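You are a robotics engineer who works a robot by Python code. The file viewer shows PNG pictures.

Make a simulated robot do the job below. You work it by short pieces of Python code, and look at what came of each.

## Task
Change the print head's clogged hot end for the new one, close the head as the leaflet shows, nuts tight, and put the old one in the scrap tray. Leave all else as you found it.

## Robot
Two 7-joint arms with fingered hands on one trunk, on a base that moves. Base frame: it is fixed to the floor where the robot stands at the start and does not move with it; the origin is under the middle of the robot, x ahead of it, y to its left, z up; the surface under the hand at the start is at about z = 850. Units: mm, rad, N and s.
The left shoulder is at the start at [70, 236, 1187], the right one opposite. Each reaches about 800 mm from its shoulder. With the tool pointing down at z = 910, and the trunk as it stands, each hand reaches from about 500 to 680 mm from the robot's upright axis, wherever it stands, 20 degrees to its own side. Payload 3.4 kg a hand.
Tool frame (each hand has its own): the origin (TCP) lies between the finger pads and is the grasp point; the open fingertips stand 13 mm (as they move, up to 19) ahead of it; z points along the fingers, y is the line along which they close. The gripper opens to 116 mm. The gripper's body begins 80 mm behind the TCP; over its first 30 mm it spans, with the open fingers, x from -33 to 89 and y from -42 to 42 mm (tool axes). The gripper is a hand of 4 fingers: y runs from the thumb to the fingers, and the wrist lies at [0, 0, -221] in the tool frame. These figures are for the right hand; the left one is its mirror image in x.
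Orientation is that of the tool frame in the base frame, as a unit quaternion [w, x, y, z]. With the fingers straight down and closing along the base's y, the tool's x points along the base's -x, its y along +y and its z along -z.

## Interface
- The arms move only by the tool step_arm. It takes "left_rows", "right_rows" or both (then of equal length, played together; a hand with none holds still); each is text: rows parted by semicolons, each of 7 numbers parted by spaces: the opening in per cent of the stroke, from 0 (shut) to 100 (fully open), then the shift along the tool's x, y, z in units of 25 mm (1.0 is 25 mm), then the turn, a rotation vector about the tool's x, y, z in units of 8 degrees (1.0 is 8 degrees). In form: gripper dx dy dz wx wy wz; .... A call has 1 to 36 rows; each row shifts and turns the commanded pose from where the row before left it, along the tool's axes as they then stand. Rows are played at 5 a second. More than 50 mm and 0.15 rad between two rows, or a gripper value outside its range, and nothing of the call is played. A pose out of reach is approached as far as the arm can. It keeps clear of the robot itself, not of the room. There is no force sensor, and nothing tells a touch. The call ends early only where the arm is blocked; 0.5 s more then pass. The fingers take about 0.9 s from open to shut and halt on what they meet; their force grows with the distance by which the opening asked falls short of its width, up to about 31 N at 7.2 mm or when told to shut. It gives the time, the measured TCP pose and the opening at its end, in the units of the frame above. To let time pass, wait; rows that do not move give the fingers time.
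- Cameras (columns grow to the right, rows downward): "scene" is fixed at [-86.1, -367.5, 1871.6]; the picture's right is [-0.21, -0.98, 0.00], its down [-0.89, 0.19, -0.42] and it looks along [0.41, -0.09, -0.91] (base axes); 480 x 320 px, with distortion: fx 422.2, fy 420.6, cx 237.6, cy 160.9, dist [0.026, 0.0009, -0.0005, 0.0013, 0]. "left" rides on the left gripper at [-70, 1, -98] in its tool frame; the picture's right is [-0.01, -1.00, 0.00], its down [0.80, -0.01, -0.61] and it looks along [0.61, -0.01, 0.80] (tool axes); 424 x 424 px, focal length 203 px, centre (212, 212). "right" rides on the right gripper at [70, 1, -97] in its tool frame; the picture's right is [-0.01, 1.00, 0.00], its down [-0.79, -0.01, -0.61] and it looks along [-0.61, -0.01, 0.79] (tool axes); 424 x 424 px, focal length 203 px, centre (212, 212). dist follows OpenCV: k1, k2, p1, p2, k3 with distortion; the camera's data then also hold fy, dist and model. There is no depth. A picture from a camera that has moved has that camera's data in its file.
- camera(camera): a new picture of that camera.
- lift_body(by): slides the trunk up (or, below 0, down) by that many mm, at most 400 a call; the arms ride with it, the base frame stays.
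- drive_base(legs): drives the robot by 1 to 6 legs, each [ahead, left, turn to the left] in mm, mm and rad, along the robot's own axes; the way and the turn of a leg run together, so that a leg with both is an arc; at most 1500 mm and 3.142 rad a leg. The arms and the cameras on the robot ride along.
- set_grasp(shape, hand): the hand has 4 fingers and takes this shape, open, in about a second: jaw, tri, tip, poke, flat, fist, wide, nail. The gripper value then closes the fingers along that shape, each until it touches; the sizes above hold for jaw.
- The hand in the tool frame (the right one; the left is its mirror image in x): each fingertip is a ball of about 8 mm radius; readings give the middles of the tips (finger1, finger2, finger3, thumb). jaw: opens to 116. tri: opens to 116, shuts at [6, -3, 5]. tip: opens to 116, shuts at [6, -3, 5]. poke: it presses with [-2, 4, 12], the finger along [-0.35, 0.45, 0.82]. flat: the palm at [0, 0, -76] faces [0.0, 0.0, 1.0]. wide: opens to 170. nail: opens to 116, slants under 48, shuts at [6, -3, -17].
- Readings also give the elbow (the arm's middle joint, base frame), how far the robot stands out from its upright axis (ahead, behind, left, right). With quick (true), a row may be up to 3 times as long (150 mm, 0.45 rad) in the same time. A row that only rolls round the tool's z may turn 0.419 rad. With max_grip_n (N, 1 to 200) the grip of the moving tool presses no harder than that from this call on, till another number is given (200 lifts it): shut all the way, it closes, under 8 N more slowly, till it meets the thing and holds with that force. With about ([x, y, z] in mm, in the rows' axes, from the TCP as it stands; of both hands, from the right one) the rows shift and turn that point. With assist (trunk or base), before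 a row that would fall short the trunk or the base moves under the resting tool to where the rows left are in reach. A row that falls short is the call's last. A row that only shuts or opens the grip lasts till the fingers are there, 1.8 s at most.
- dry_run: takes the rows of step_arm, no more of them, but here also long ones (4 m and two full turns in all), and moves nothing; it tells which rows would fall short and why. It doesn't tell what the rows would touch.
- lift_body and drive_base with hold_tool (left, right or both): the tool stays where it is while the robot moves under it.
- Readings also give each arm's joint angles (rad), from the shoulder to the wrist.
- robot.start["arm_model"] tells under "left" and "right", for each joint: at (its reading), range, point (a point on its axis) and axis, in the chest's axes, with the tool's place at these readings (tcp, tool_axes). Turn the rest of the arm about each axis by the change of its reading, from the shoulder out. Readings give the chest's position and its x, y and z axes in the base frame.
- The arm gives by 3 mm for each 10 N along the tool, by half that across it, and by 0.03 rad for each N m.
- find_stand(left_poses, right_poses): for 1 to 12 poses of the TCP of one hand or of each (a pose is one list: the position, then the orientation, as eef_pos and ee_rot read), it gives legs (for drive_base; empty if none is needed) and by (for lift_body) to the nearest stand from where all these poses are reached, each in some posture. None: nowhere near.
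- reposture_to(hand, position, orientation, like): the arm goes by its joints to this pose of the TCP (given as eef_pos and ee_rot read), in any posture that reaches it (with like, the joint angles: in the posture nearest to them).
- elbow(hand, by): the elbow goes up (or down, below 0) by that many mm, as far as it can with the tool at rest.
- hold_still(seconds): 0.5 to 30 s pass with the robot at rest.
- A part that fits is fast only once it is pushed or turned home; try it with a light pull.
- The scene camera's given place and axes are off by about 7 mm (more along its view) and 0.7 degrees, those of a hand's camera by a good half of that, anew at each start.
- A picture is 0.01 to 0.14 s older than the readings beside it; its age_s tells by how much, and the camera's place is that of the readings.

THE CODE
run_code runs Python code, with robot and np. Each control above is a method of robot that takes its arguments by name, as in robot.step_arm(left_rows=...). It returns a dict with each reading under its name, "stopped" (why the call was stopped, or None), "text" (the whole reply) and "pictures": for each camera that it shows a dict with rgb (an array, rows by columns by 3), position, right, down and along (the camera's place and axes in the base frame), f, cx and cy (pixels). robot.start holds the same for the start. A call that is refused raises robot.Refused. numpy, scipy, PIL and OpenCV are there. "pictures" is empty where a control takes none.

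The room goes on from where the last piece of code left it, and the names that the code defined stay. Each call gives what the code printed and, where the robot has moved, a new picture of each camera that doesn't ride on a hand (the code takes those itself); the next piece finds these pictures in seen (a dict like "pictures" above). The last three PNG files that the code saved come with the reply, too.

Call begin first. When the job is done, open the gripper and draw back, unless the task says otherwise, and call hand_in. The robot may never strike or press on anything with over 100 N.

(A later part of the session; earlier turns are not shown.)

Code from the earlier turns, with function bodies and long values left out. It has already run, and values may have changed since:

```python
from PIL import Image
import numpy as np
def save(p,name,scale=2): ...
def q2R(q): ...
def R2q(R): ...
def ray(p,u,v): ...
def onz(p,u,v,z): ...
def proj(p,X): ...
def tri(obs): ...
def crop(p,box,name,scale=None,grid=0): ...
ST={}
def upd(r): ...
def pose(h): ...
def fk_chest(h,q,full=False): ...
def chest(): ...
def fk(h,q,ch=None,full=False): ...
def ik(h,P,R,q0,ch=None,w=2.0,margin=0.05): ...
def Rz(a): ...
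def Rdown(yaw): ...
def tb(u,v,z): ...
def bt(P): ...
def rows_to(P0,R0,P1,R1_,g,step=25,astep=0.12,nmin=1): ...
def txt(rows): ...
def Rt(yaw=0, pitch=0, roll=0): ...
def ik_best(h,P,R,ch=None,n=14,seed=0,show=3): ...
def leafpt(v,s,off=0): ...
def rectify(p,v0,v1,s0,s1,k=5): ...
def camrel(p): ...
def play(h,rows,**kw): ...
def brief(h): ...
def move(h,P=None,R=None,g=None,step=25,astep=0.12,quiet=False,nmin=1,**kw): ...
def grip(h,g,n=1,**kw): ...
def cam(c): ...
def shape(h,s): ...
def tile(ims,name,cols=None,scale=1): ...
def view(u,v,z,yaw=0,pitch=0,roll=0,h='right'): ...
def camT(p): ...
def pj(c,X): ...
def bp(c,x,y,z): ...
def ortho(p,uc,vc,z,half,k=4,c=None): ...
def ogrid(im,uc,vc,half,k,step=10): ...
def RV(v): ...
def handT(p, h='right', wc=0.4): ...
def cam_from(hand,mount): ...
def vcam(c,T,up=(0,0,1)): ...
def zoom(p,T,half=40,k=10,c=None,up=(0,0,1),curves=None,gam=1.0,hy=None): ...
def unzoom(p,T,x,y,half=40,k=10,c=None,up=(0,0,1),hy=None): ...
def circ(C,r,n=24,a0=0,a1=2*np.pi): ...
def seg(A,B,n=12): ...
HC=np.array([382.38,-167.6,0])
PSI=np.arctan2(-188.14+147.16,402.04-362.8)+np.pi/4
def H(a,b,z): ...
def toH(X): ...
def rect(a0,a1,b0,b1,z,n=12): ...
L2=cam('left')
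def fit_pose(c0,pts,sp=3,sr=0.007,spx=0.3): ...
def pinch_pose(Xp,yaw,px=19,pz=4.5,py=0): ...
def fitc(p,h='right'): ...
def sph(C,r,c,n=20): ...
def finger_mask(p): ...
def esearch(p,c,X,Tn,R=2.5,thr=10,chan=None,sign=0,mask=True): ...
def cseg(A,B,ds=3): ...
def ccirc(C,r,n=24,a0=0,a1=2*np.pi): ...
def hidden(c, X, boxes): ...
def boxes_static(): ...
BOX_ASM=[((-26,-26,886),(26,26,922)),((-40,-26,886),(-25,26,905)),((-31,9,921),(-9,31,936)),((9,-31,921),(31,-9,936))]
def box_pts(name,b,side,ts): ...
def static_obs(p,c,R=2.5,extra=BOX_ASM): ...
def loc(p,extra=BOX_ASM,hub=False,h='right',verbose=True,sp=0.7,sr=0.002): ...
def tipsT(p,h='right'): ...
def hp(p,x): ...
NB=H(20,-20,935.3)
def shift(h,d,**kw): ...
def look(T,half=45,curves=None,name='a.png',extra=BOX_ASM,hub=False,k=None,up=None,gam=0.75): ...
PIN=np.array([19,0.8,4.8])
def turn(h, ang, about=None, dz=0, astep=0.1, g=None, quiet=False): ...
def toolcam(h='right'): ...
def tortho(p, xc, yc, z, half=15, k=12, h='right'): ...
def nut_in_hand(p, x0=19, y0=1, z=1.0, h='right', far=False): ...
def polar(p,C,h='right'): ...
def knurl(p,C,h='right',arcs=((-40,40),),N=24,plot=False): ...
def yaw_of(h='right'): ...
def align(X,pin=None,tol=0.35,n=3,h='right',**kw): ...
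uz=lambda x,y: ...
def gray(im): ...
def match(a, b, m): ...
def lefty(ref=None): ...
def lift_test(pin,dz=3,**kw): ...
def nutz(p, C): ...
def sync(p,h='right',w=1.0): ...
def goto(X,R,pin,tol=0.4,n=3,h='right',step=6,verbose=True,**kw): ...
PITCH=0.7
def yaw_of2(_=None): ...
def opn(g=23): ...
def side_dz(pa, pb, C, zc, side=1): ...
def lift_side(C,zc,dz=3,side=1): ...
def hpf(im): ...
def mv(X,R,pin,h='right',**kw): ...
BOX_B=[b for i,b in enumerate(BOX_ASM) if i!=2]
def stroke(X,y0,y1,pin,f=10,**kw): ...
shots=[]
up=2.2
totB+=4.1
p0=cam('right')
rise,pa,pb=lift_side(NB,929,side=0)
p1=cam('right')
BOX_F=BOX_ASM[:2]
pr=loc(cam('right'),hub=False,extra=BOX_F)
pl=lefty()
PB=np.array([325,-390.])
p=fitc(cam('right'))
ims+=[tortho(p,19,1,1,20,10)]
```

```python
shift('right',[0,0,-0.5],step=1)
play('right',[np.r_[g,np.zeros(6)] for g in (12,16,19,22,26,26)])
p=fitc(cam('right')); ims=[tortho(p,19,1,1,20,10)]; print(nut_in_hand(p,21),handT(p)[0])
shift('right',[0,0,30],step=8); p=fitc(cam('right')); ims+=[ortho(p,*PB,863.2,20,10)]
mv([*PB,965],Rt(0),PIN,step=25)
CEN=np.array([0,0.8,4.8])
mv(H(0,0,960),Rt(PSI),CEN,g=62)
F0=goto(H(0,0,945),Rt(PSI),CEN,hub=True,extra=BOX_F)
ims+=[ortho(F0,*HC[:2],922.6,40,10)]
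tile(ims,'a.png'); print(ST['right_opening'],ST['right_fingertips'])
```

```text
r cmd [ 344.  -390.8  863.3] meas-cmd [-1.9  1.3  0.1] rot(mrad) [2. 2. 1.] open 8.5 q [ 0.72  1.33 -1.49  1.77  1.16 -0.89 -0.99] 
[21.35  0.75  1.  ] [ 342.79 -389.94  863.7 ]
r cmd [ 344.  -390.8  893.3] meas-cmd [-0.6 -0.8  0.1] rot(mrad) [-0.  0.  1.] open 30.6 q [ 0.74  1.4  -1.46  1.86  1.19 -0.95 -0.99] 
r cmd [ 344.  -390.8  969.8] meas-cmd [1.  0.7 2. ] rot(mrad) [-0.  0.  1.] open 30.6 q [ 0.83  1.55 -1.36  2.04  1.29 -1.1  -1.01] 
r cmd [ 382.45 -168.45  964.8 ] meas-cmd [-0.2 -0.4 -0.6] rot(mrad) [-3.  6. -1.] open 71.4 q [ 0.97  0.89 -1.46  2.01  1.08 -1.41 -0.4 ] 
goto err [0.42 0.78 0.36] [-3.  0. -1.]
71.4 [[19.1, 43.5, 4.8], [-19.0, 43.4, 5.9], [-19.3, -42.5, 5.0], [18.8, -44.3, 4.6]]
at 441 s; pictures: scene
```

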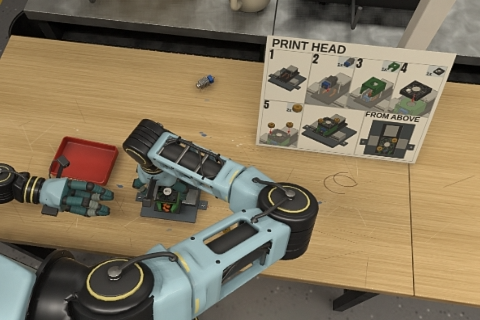

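View /workdir/runs/start0/a.png

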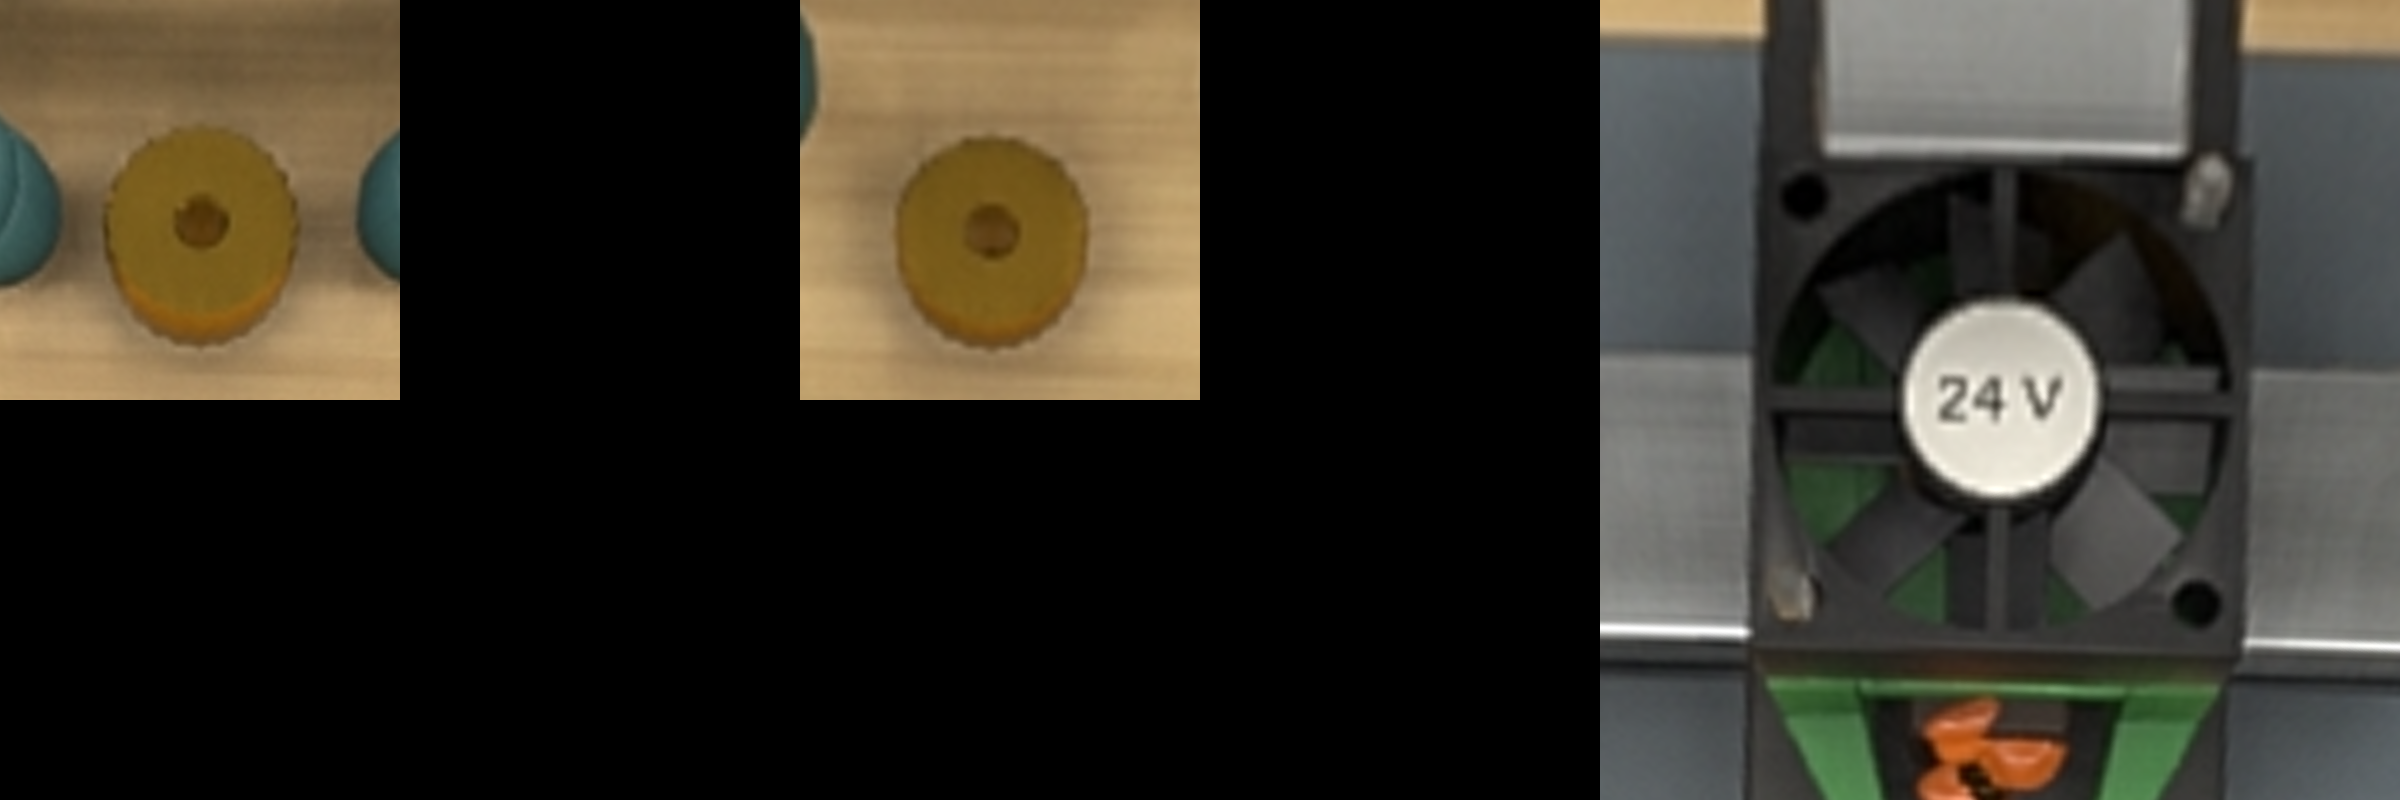

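```python
grip('right',54)
p=goto(H(0,0,930),Rt(PSI),CEN,hub=True,extra=BOX_F)
p=goto(H(0,0,920.2),Rt(PSI),CEN,hub=True,extra=BOX_F,step=4)
play('right',[np.zeros(7)]*5,max_grip_n=10); brief('right'); print(ST['right_fingertips'])
F1=loc(cam('right'),hub=True,extra=BOX_F); pl=lefty()
tile([zoom(F1,H(0,0,920),45,8,up=(1,0,0),gam=0.7),zoom(pl,H(0,0,920),45,8,gam=0.6)],'a.png')
```

```text
right g 54 open 61.2 [[19.2, 38.7, 4.3], [-18.8, 38.6, 4.6], [-19.3, -39.1, 4.6], [19.2, -39.5, 5.2]]
goto err [ 0.59 -0.41 -0.62] [-1. -5. -2.]
goto err [-0.43 -0.47  0.52] [-1.  3. -1.]
r cmd [ 382.45 -168.45  925.  ] meas-cmd [-0.5  0.3  0.1] rot(mrad) [1. 4. 1.] open 45.2 q [ 0.91  0.85 -1.5   1.92  1.01 -1.33 -0.42] 
[[19.0, 31.1, 5.5], [-19.6, 31.4, 4.6], [-18.4, -30.3, 4.2], [19.1, -29.9, 3.4]]
loc n 120 inl 82 hand [ 382.03 -168.86  925.39] -cmd [-0.42 -0.41  0.39] rot [-1.4  2.  -0.2]
at 447 s; pictures: scene, a.png
```

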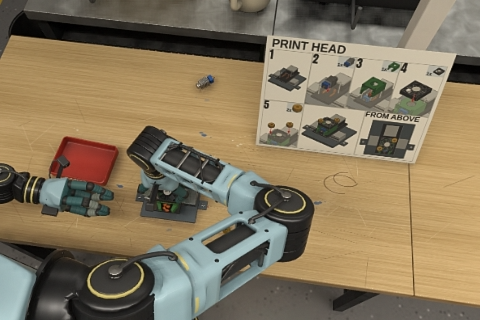

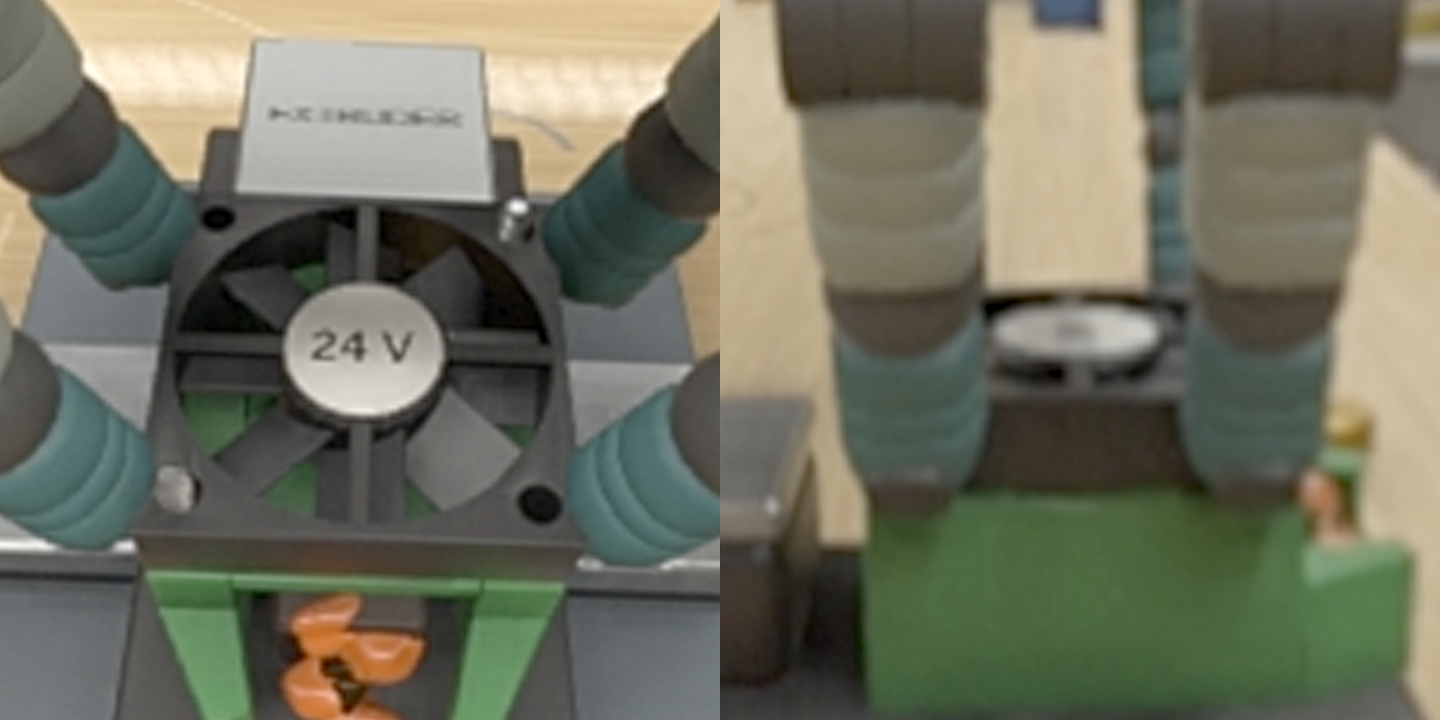

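```python
ims=[]
shift('right',[0,0,5],step=1.25); pl=lefty(); ims.append(zoom(pl,H(0,0,920),40,6,gam=0.6)); p=cam('right'); ims.append(tortho(p,0,1,2.6,40,6))
shift('right',[0,0,7],step=1.5); pl=lefty(); ims.append(zoom(pl,H(0,0,920),40,6,gam=0.6)); p=cam('right'); ims.append(tortho(p,0,1,2.6,40,6))
tile(ims,'a.png',2); print(ST['right_fingertips'])
```

```text
r cmd [ 382.45 -168.45  930.  ] meas-cmd [-1.   0.3 -0.9] rot(mrad) [1. 4. 1.] open 45.2 q [ 0.92  0.85 -1.49  1.93  1.02 -1.34 -0.41] 
r cmd [ 382.45 -168.45  937.  ] meas-cmd [-0.6  0.1 -0.8] rot(mrad) [1. 4. 1.] open 45.2 q [ 0.93  0.86 -1.48  1.95  1.03 -1.36 -0.41] 
[[19.0, 31.1, 5.5], [-19.6, 31.4, 4.6], [-18.4, -30.3, 4.2], [19.1, -29.9, 3.4]]
at 450 s; pictures: scene, a.png
```

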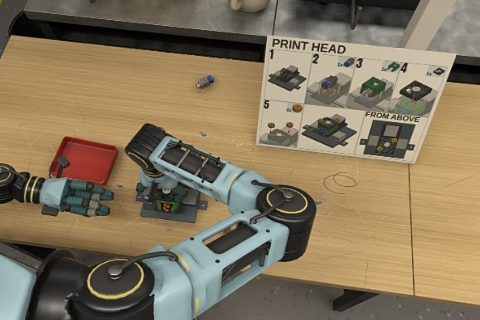

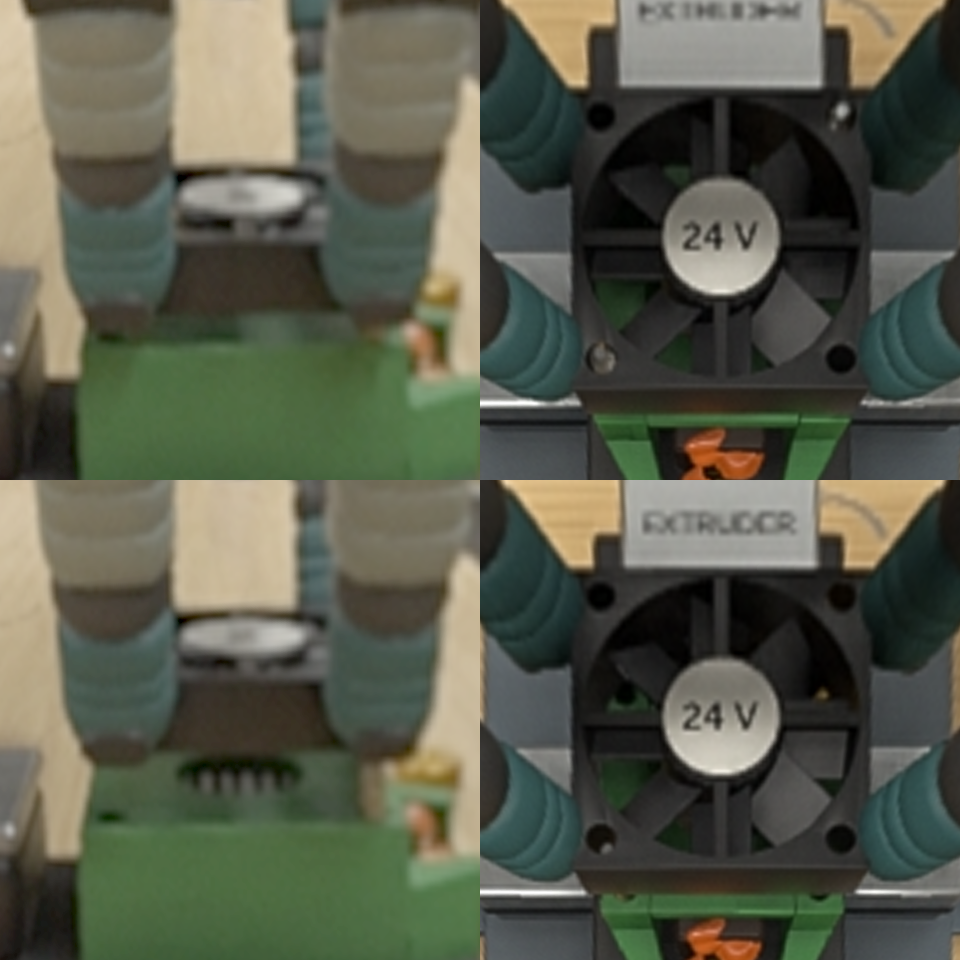

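```python
shift('right',[0,0,7],step=1.5)
BOX_FH=[((-26,-26,886),(26,26,913)),((-40,-26,886),(-25,26,905)),((-30,-42,925),(30,42,960))]
F2=loc(cam('right'),extra=BOX_FH); F2l=lefty(); sync(F2,w=0.6)
shift('right',[0,0,15],step=5)
PF=np.array([420,-410.])
mv([*PF,955],Rt(0),CEN,step=20)
mv([*PF,866],Rt(0),CEN,step=15)
mv([*PF,860],Rt(0),CEN,step=2)
p=fitc(cam('right')); print(handT(p)[0]); ims=[tortho(F2,0,1,2.6,40,6),tortho(p,0,1,2.6,40,6)]
mv([*PF,858.5],Rt(0),CEN,step=1)
p=fitc(cam('right')); print(handT(p)[0],ST['right_fingertips']); ims+=[tortho(p,0,1,2.6,40,6)]
tile(ims,'a.png')
```

```text
r cmd [ 382.45 -168.45  944.  ] meas-cmd [-1.4 -0.3  0.4] rot(mrad) [1. 4. 1.] open 45.2 q [ 0.93  0.88 -1.48  1.97  1.04 -1.37 -0.41] 
loc n 28 inl 28 hand [ 381.38 -169.6   943.91] -cmd [-1.07 -1.15 -0.09] rot [-0.1  2.8  0.4]
r cmd [ 381.8  -169.14  958.95] meas-cmd [ 0.5  2.2 -0.8] rot(mrad) [-0.  0.  1.] open 45.2 q [ 0.95  0.89 -1.46  2.    1.06 -1.4  -0.4 ] 
r cmd [ 420.  -410.8  959.8] meas-cmd [-1.1  1.  -3.3] rot(mrad) [ 4. -1.  1.] open 45.2 q [ 0.9   1.33 -1.35  1.7   1.35 -1.17 -1.17] 
r cmd [ 420.  -410.8  870.8] meas-cmd [1.6 0.7 1. ] rot(mrad) [ 4. -1.  1.] open 45.2 q [ 0.86  1.16 -1.48  1.47  1.32 -0.99 -1.2 ] 
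r cmd [ 420.  -410.8  864.8] meas-cmd [0.2 2.5 0.7] rot(mrad) [ 4. -1.  1.] open 45.2 q [ 0.85  1.15 -1.48  1.45  1.32 -0.97 -1.2 ] 
[ 420.43 -409.86  865.13]
r cmd [ 420.  -410.8  863.3] meas-cmd [1.  2.2 1.3] rot(mrad) [ 2. -2.  1.] open 45.2 q [ 0.85  1.15 -1.48  1.45  1.32 -0.97 -1.2 ] 
[ 420.58 -409.87  864.19] [[19.0, 31.1, 5.5], [-19.6, 31.4, 4.6], [-18.4, -30.3, 4.2], [19.1, -29.9, 3.4]]
at 458 s; pictures: scene, a.png
```

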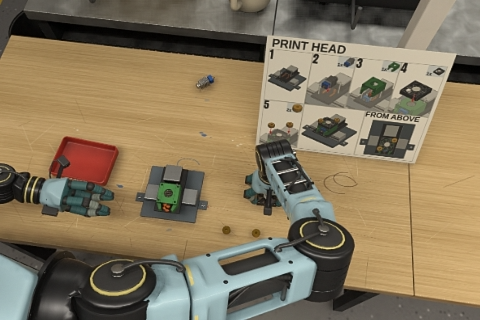

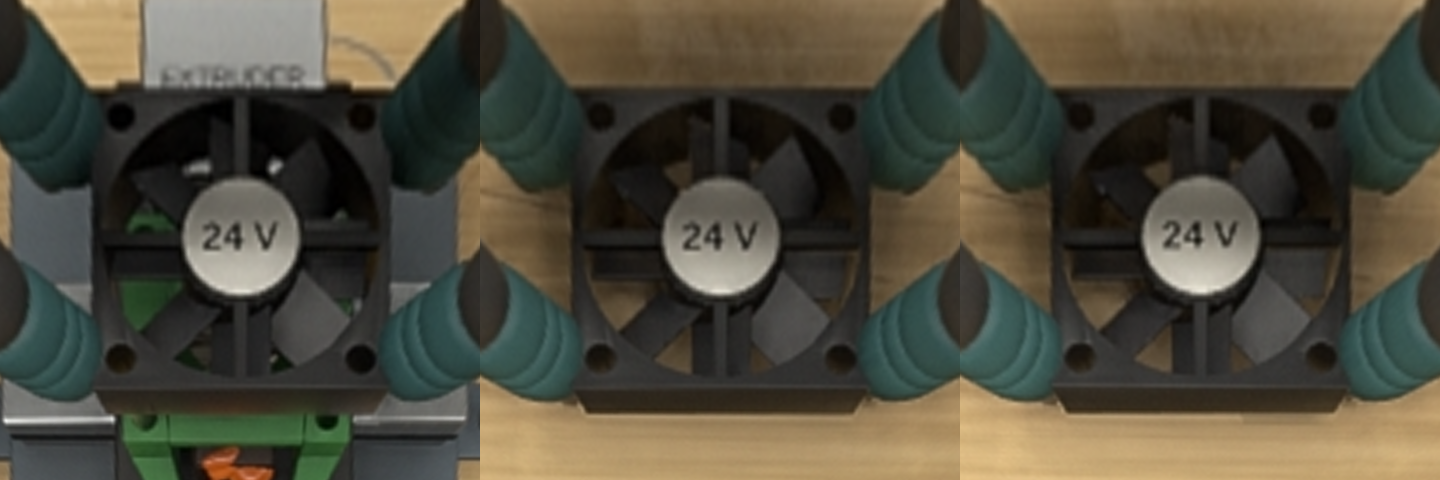

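```python
shift('right',[0,0,0.5],step=1)
play('right',[np.r_[g,np.zeros(6)] for g in (38,42,45,48,51,54,54)]); brief('right')
Fpark=fitc(cam('right'))
shift('right',[0,0,30],step=8); p=fitc(cam('right'))
mv([*PF,960],Rt(0),CEN,step=25)
mv(H(0,0,955),Rt(PSI),CEN)
BOX_S=[((-26,-26,886),(26,26,913)),((-40,-26,886),(-25,26,905))]
S1=goto(H(0,0,945),Rt(PSI),CEN,extra=BOX_S); pl=lefty(); L_shr=pl
tile([ortho(S1,*HC[:2],912.6,45,8),zoom(pl,H(0,0,910),45,8,gam=0.6)],'a.png')
```

```text
r cmd [ 420.  -410.8  863.8] meas-cmd [1.  2.2 0.8] rot(mrad) [ 2. -2.  1.] open 45.2 q [ 0.85  1.15 -1.48  1.45  1.32 -0.97 -1.2 ] 
r cmd [ 420.  -410.8  863.8] meas-cmd [ 1.1  0.9 -0.5] rot(mrad) [4. 1. 1.] open 62.7 q [ 0.84  1.15 -1.48  1.45  1.32 -0.97 -1.2 ] 
r cmd [ 420.  -410.8  893.8] meas-cmd [ 1.1  2.6 -0.4] rot(mrad) [ 2. -2.  1.] open 62.7 q [ 0.88  1.21 -1.45  1.54  1.32 -1.03 -1.18] 
r cmd [ 420.  -410.8  964.8] meas-cmd [-0.3  0.4  0.5] rot(mrad) [ 2. -2.  3.] open 62.7 q [ 0.95  1.34 -1.38  1.72  1.37 -1.18 -1.16] 
r cmd [ 382.45 -168.45  959.8 ] meas-cmd [ 1.7  0.3 -0.4] rot(mrad) [ 6. -1.  8.] open 62.7 q [ 0.97  0.89 -1.46  2.    1.08 -1.4  -0.41] 
goto err [-0.31 -0.73  0.03] [-3.  2. -0.]
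at 468 s; pictures: scene, a.png
```

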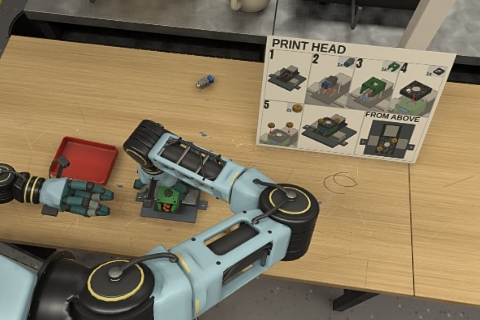

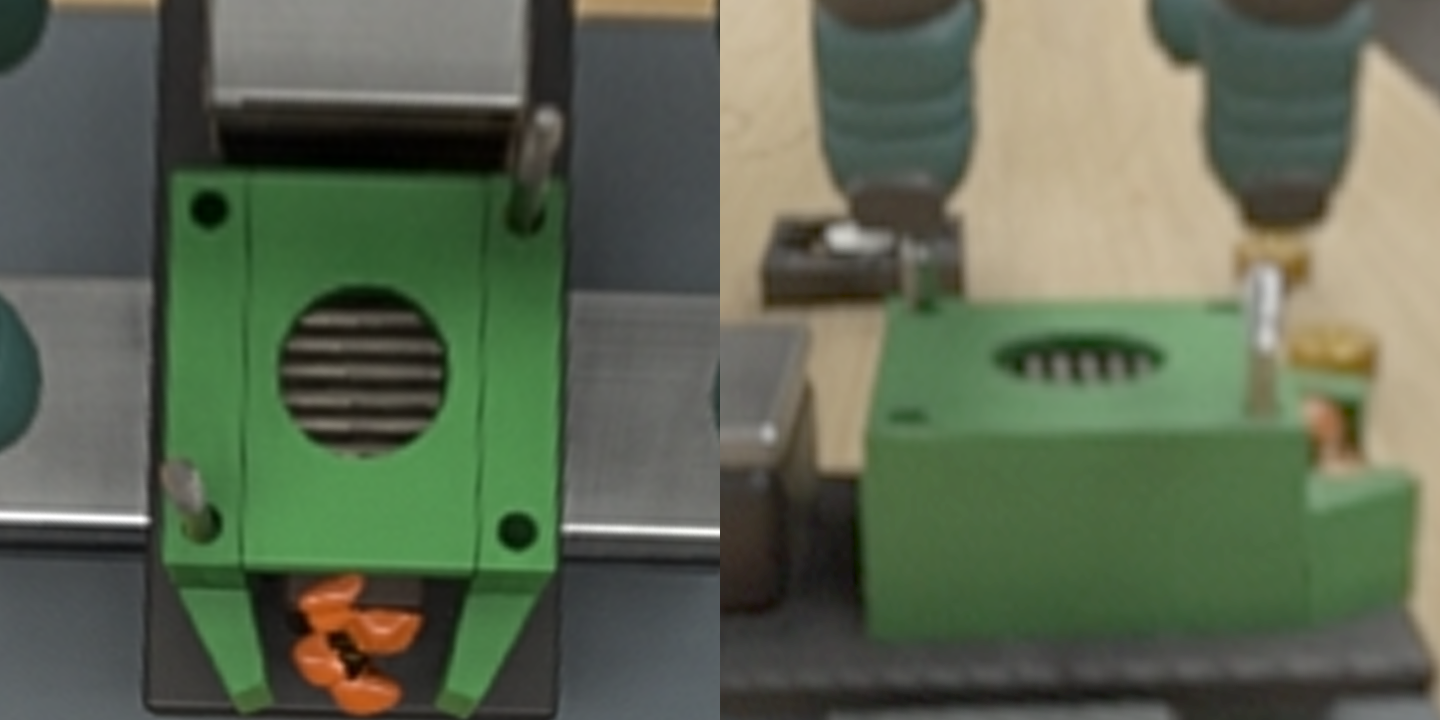

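```python
p=goto(H(0,0,915),Rt(PSI),CEN,extra=BOX_S)
p=goto(H(0,0,903),Rt(PSI),CEN,extra=BOX_S,step=4)
play('right',[np.zeros(7)]*5,max_grip_n=10); brief('right'); print(ST['right_fingertips'])
S2=loc(cam('right'),extra=BOX_S); ims=[tortho(S2,0,1,-2.8,45,5)]; iml=[zoom(lefty(),H(0,0,915),45,5,gam=0.6)]
for dz in (6,12,12):
    shift('right',[0,0,dz],step=1.5); iml.append(zoom(lefty(),H(0,0,915),45,5,gam=0.6)); p=cam('right'); ims.append(tortho(p,0,1,-2.8,45,5))
tile(ims+iml,'a.png',4); print(ST['right_fingertips'])
```

```text
goto err [-0.56  0.57  0.25] [-1. -3.  0.]
goto err [ 0.37 -0.14  0.06] [-2. -1.  0.]
r cmd [ 382.45 -168.45  907.8 ] meas-cmd [0.6 0.2 0.6] rot(mrad) [ 1. -4. -1.] open 45.6 q [ 0.89  0.83 -1.5   1.88  0.98 -1.3  -0.42] 
[[19.4, 31.5, 5.2], [-19.7, 31.4, 4.1], [-19.2, -30.0, 4.0], [19.3, -30.9, 4.1]]
loc n 100 inl 63 hand [ 382.85 -168.59  907.8 ] -cmd [ 0.4  -0.14  0.  ] rot [-1.  -2.8  0.2]
r cmd [ 382.45 -168.45  913.8 ] meas-cmd [ 0.6  0.3 -2.1] rot(mrad) [-2. -2. -1.] open 45.6 q [ 0.91  0.84 -1.52  1.89  0.99 -1.3  -0.41] 
r cmd [ 382.45 -168.45  925.8 ] meas-cmd [ 0.9 -1.  -0.4] rot(mrad) [ 0. -2. -1.] open 45.6 q [ 0.92  0.85 -1.51  1.92  1.01 -1.33 -0.41] 
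r cmd [ 382.45 -168.45  937.8 ] meas-cmd [ 1.8  0.5 -0.9] rot(mrad) [ 1. -4. -1.] open 45.6 q [ 0.94  0.86 -1.49  1.95  1.03 -1.35 -0.41] 
[[19.4, 31.5, 5.2], [-19.7, 31.4, 4.1], [-19.2, -30.0, 4.0], [19.3, -30.9, 4.1]]
at 479 s; pictures: scene, a.png
```

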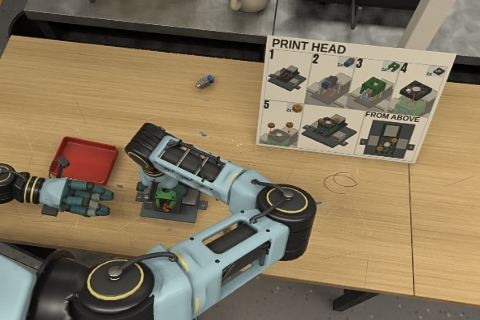

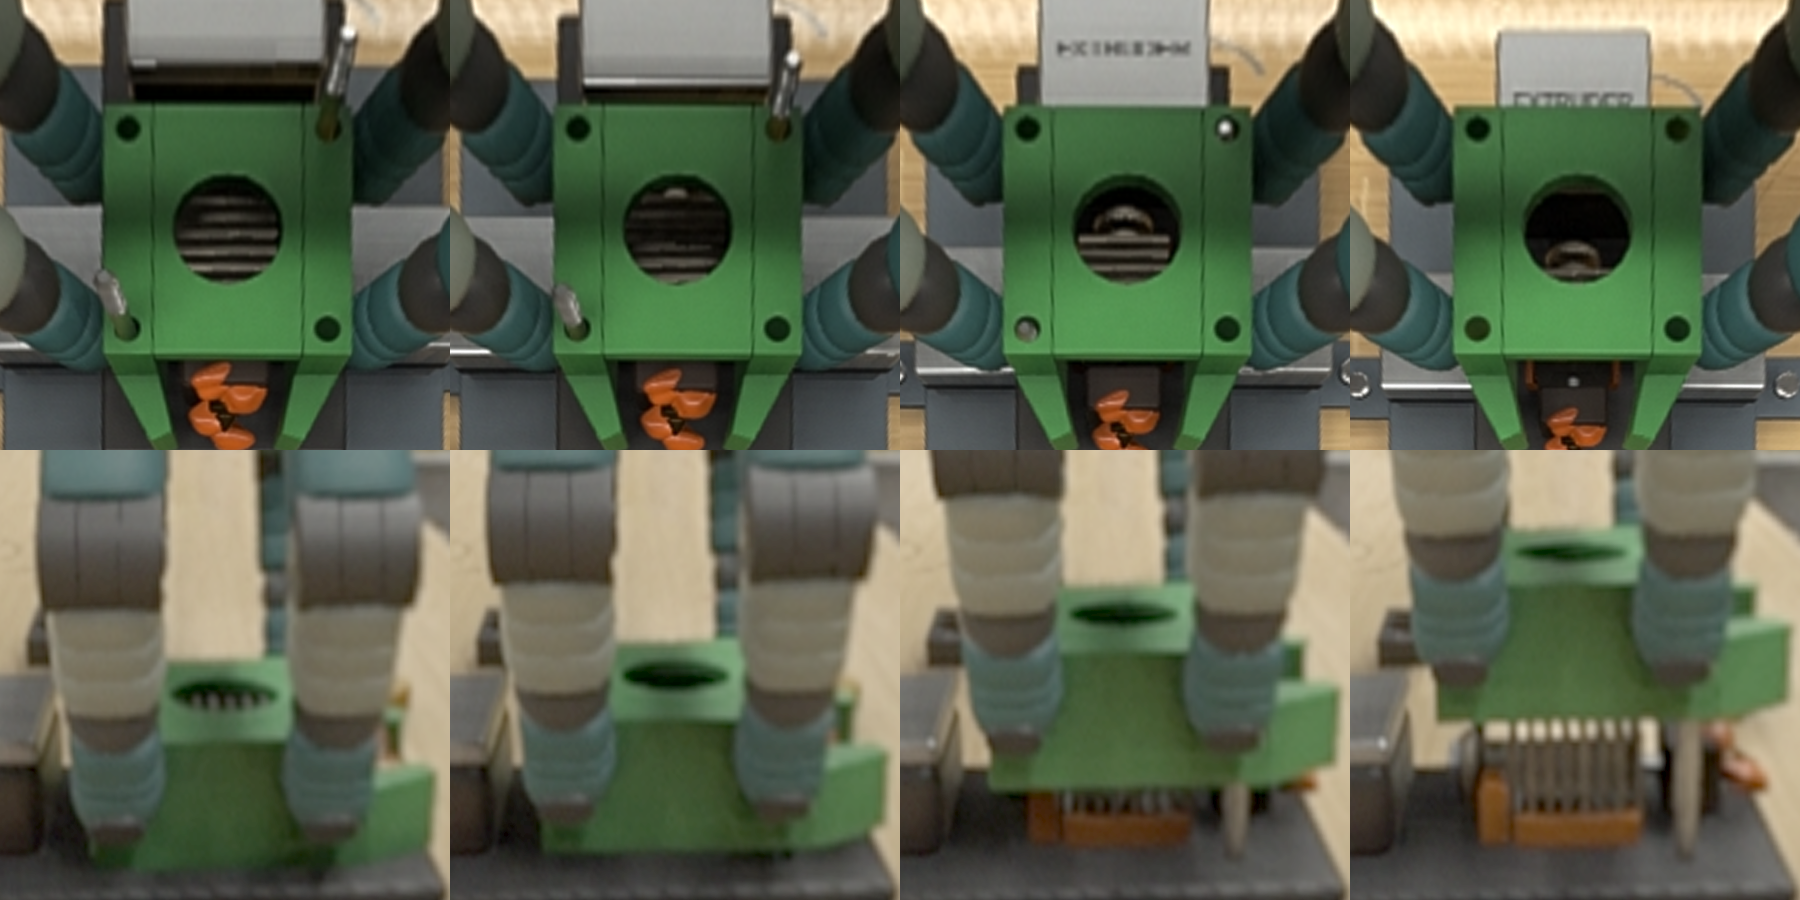

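```python
shift('right',[0,0,15],step=1.5)
def box_held(z0,z1): return [((-42,-27,z0),(27,27,z1)),((-30,-45,z0+8),(30,45,z1+10)),((-40,-16,886),(25,16,908))]
S3=loc(cam('right'),extra=box_held(931,956)); S3l=lefty(); sync(S3,w=0.6)
tile([zoom(S3,H(0,0,940),55,7,up=(1,0,0),gam=0.7),zoom(S3l,H(0,0,915),45,8.55,gam=0.6)],'a.png')
shift('right',[0,0,15],step=5)
PS=np.array([420,-315.])
mv([*PS,963],Rt(0),CEN,step=20)
mv([*PS,873],Rt(0),CEN,step=15)
ims=[]
for z in (868,866.5,865.5):
    mv([*PS,z],Rt(0),CEN,step=1.5); p=fitc(cam('right')); ims.append(tortho(p,0,1,-2.8,45,5)); print(handT(p)[0],match(gray(tortho(S3,0,1,-2.8,26,8)),gray(tortho(p,0,1,-2.8,26,8)),20))
tile(ims,'b.png')
```

```text
r cmd [ 382.45 -168.45  952.8 ] meas-cmd [ 0.1 -0.4 -0.1] rot(mrad) [ 0. -2. -1.] open 45.0 q [ 0.96  0.88 -1.48  1.99  1.05 -1.39 -0.4 ] 
loc n 22 inl 22 hand [ 382.88 -169.12  952.55] -cmd [ 0.43 -0.67 -0.25] rot [-1.4 -0.9 -0. ]
r cmd [ 382.71 -168.85  967.65] meas-cmd [-1.4  0.7 -1.3] rot(mrad) [ 1. -3. -1.] open 45.0 q [ 0.97  0.9  -1.46  2.03  1.07 -1.42 -0.39] 
r cmd [ 420.  -315.8  967.8] meas-cmd [ 0.6  1.1 -0.2] rot(mrad) [ 4.  1. -7.] open 45.0 q [ 0.96  1.2  -1.38  1.86  1.25 -1.27 -0.87] 
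r cmd [ 420.  -315.8  877.8] meas-cmd [-1.1 -0.2 -1.5] rot(mrad) [ 4.  3. -7.] open 45.0 q [ 0.88  1.06 -1.5   1.64  1.17 -1.07 -0.89] 
r cmd [ 420.  -315.8  872.8] meas-cmd [-0.7 -0.5  0.9] rot(mrad) [ 2.  0. -7.] open 45.0 q [ 0.87  1.05 -1.5   1.63  1.16 -1.07 -0.89] 
[ 419.4  -316.11  873.1 ] (array([ 0.04, -1.23]), np.float32(0.8549864))
r cmd [ 420.  -315.8  871.3] meas-cmd [-0.5 -0.4  2.2] rot(mrad) [ 2.  0. -7.] open 45.0 q [ 0.87  1.05 -1.5   1.62  1.16 -1.07 -0.89] 
[ 419.48 -316.    872.38] (array([ 0.49, -1.87]), np.float32(0.854544))
r cmd [ 420.  -315.8  870.3] meas-cmd [-0.5 -0.2  3. ] rot(mrad) [ 2.  0. -7.] open 45.6 q [ 0.87  1.05 -1.5   1.62  1.16 -1.06 -0.89] 
[ 419.51 -315.96  871.84] (array([ 0.65, -2.8 ]), np.float32(0.85573447))
at 488 s; pictures: scene, a.png, b.png
```

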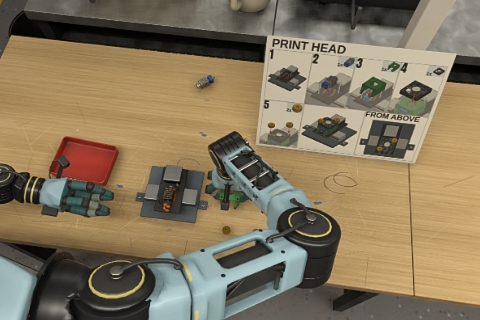

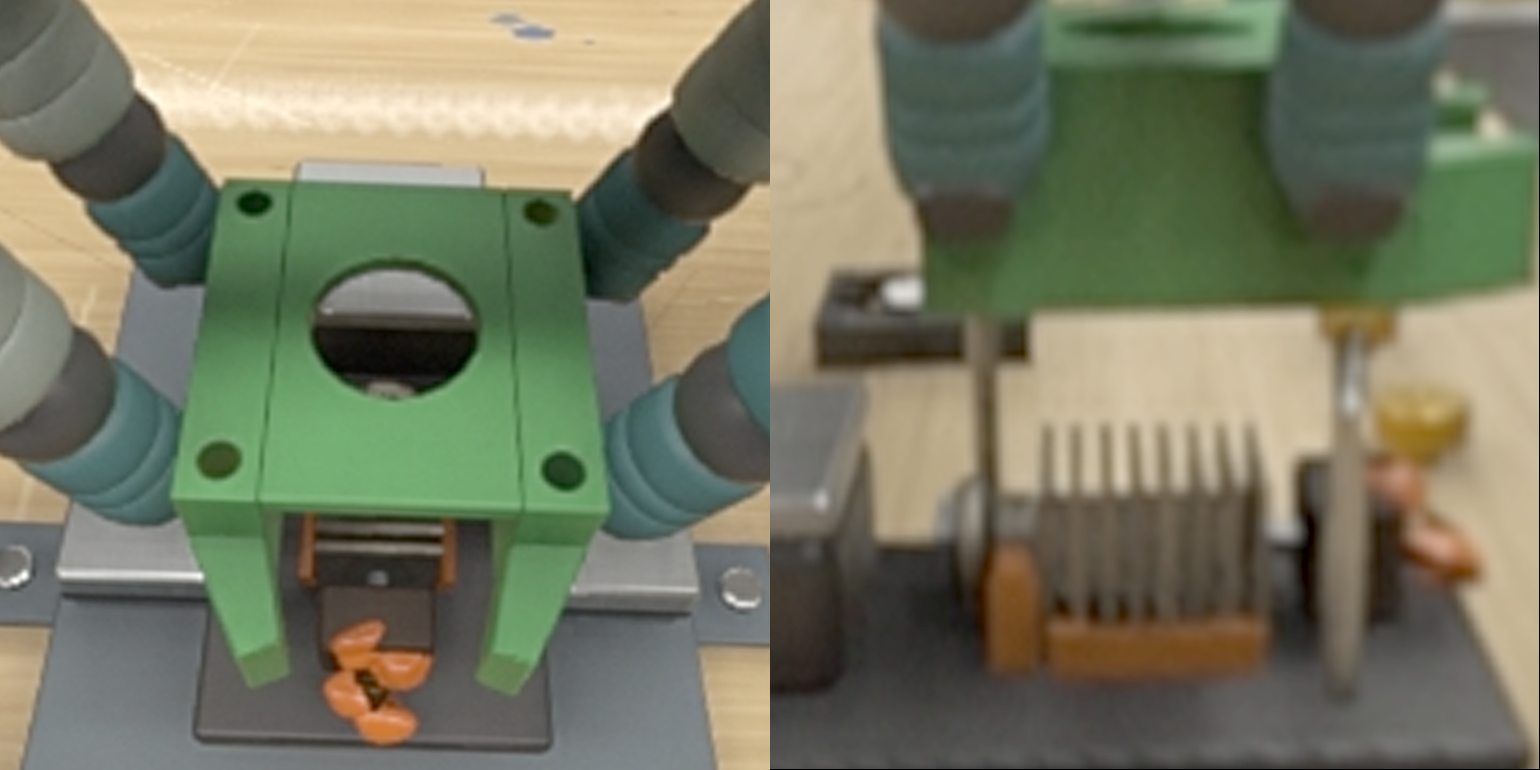

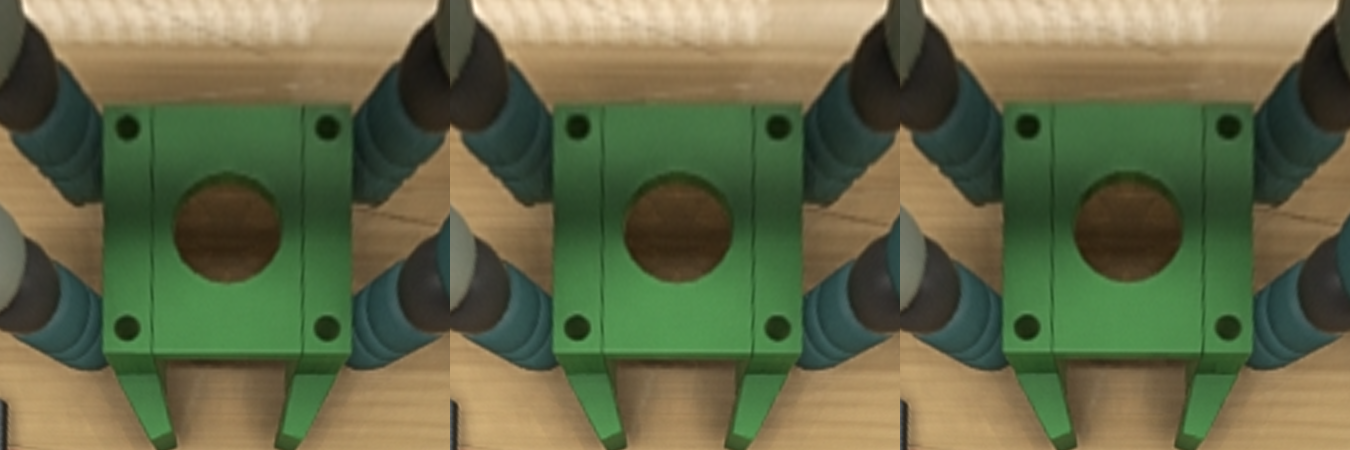

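```python
shift('right',[0,0,2],step=1)
play('right',[np.r_[g,np.zeros(6)] for g in (38,42,45,48,51,54,54)]); brief('right')
Spark=fitc(cam('right'))
mv([*PS,900],Rt(0),CEN,step=8)
mv([*PS,965],Rt(0),CEN,step=25)
BOX_H=[((-40,-16,885),(25,16,908))]
mv(H(0,0,965),Rt(PSI),CEN,g=70)
OV=[]
def ov(a,b,z,yaw,pitch=0):
    mv(H(a,b,z),Rt(PSI+yaw,pitch),CEN,quiet=True); p=loc(cam('right'),extra=BOX_H); OV.append(p); return p
ov(45,0,950,0); ov(0,0,945,0); ov(0,0,945,1.57); ov(0,30,945,1.57); ov(0,0,945,-1.57);ov(0,-30,945,-1.57); ov(0,0,945,-3.1)
L_old=lefty()
tile([ortho(p,*H(-5,0,0)[:2],906,35,7) for p in OV]+[zoom(L_old,H(-5,0,900),35,7,gam=0.6)],'a.png',4)
```

```text
r cmd [ 420.  -315.8  872.3] meas-cmd [-0.3 -0.3  1.2] rot(mrad) [ 2.  0. -7.] open 45.2 q [ 0.87  1.05 -1.5   1.62  1.17 -1.07 -0.89] 
r cmd [ 420.  -315.8  872.3] meas-cmd [-0.4  0.7 -0.5] rot(mrad) [ 4.  1. -7.] open 61.3 q [ 0.87  1.05 -1.5   1.62  1.17 -1.06 -0.89] 
r cmd [ 420.  -315.8  904.8] meas-cmd [ 0.2  0.1 -1.8] rot(mrad) [ 4.  1. -7.] open 61.3 q [ 0.91  1.11 -1.47  1.71  1.19 -1.13 -0.88] 
r cmd [ 420.  -315.8  969.8] meas-cmd [-2.3 -3.  -1.5] rot(mrad) [ 4. -1. -7.] open 61.3 q [ 0.98  1.21 -1.4   1.87  1.25 -1.27 -0.87] 
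r cmd [ 382.45 -168.45  969.8 ] meas-cmd [-1.2  1.  -2.5] rot(mrad) [ 6.  3. -2.] open 78.6 q [ 0.98  0.9  -1.46  2.03  1.09 -1.41 -0.39] 
loc n 219 inl 196 hand [ 426.17 -168.56  952.63] -cmd [-1.26  0.98 -2.17] rot [ 5.6  4.5 -0.1]
loc n 177 inl 146 hand [ 380.94 -168.87  949.23] -cmd [-1.51 -0.42 -0.57] rot [ 6.   0.6 -1.6]
loc n 161 inl 140 hand [ 383.16 -168.31  948.62] -cmd [-0.11 -0.65 -1.18] rot [ 2.6  0.4 -4. ]
loc n 132 inl 117 hand [ 383.82 -138.04  949.55] -cmd [-0.18 -0.36 -0.25] rot [ 0.6  1.6 -4.8]
loc n 161 inl 146 hand [ 380.95 -167.56  949.07] -cmd [-0.71  0.07 -0.73] rot [5.1 0.1 1.5]
loc n 127 inl 113 hand [ 380.56 -198.44  948.53] -cmd [-0.38 -0.82 -1.27] rot [5.6 0.4 2.6]
loc n 233 inl 214 hand [ 384.17 -166.58  948.34] -cmd [ 1.72  0.27 -1.46] rot [3.  0.2 1.3]
at 512 s; pictures: scene, a.png
```

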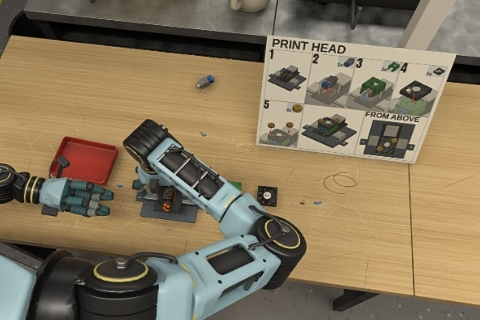

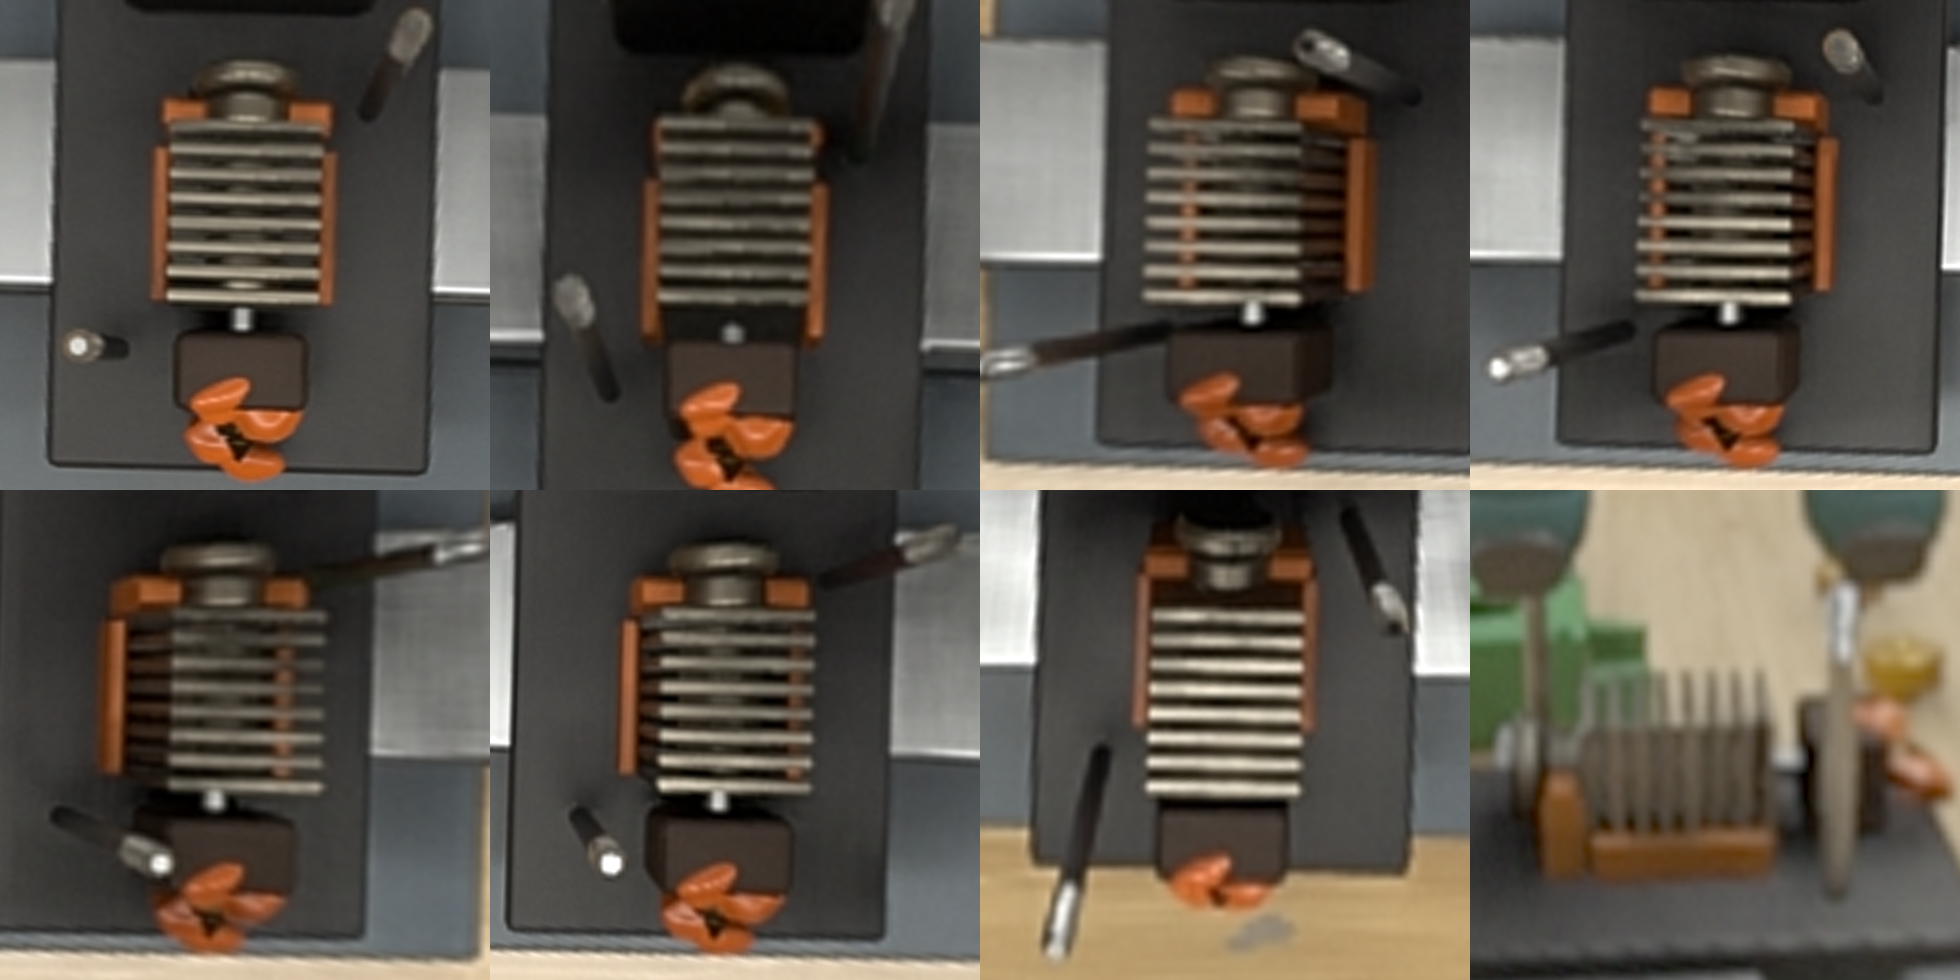

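```python
YH=PSI-np.pi
grip('right',28)
p=goto(H(-4,0,940),Rt(YH),PIN,extra=BOX_H,step=10)
p=goto(H(-4,0,918),Rt(YH),PIN,extra=BOX_H)
ims=[zoom(p,H(-4,0,905),45,7,up=(-1,0,0),gam=0.7),zoom(lefty(),H(-5,0,905),45,7,gam=0.6)]
p=goto(H(-4,0,902),Rt(YH),PIN,extra=BOX_H,step=4)
ims+=[zoom(p,H(-4,0,905),45,7,up=(-1,0,0),gam=0.7),zoom(lefty(),H(-5,0,905),45,7,gam=0.6)]
tile(ims,'a.png',2); brief('right')
```

```text
right g 28 open 30.3 [[18.9, 23.3, 5.6], [-19.1, 21.5, 4.3], [-19.0, -22.7, 3.8], [19.4, -23.0, 4.2]]
goto err [-0.33 -0.19  0.91] [-2.  0. -2.]
goto err [-0.35  0.04  0.1 ] [-2.  1. -2.]
goto err [ 0.04  0.55 -0.47] [-2. -4.  5.]
r cmd [ 359.5  -166.29  906.8 ] meas-cmd [ 0.1  0.3 -0.9] rot(mrad) [ 1. -4.  5.] open 31.2 q [ 0.47  0.79 -1.08  1.96  0.77 -1.49  2.61]
at 519 s; pictures: scene, a.png
```

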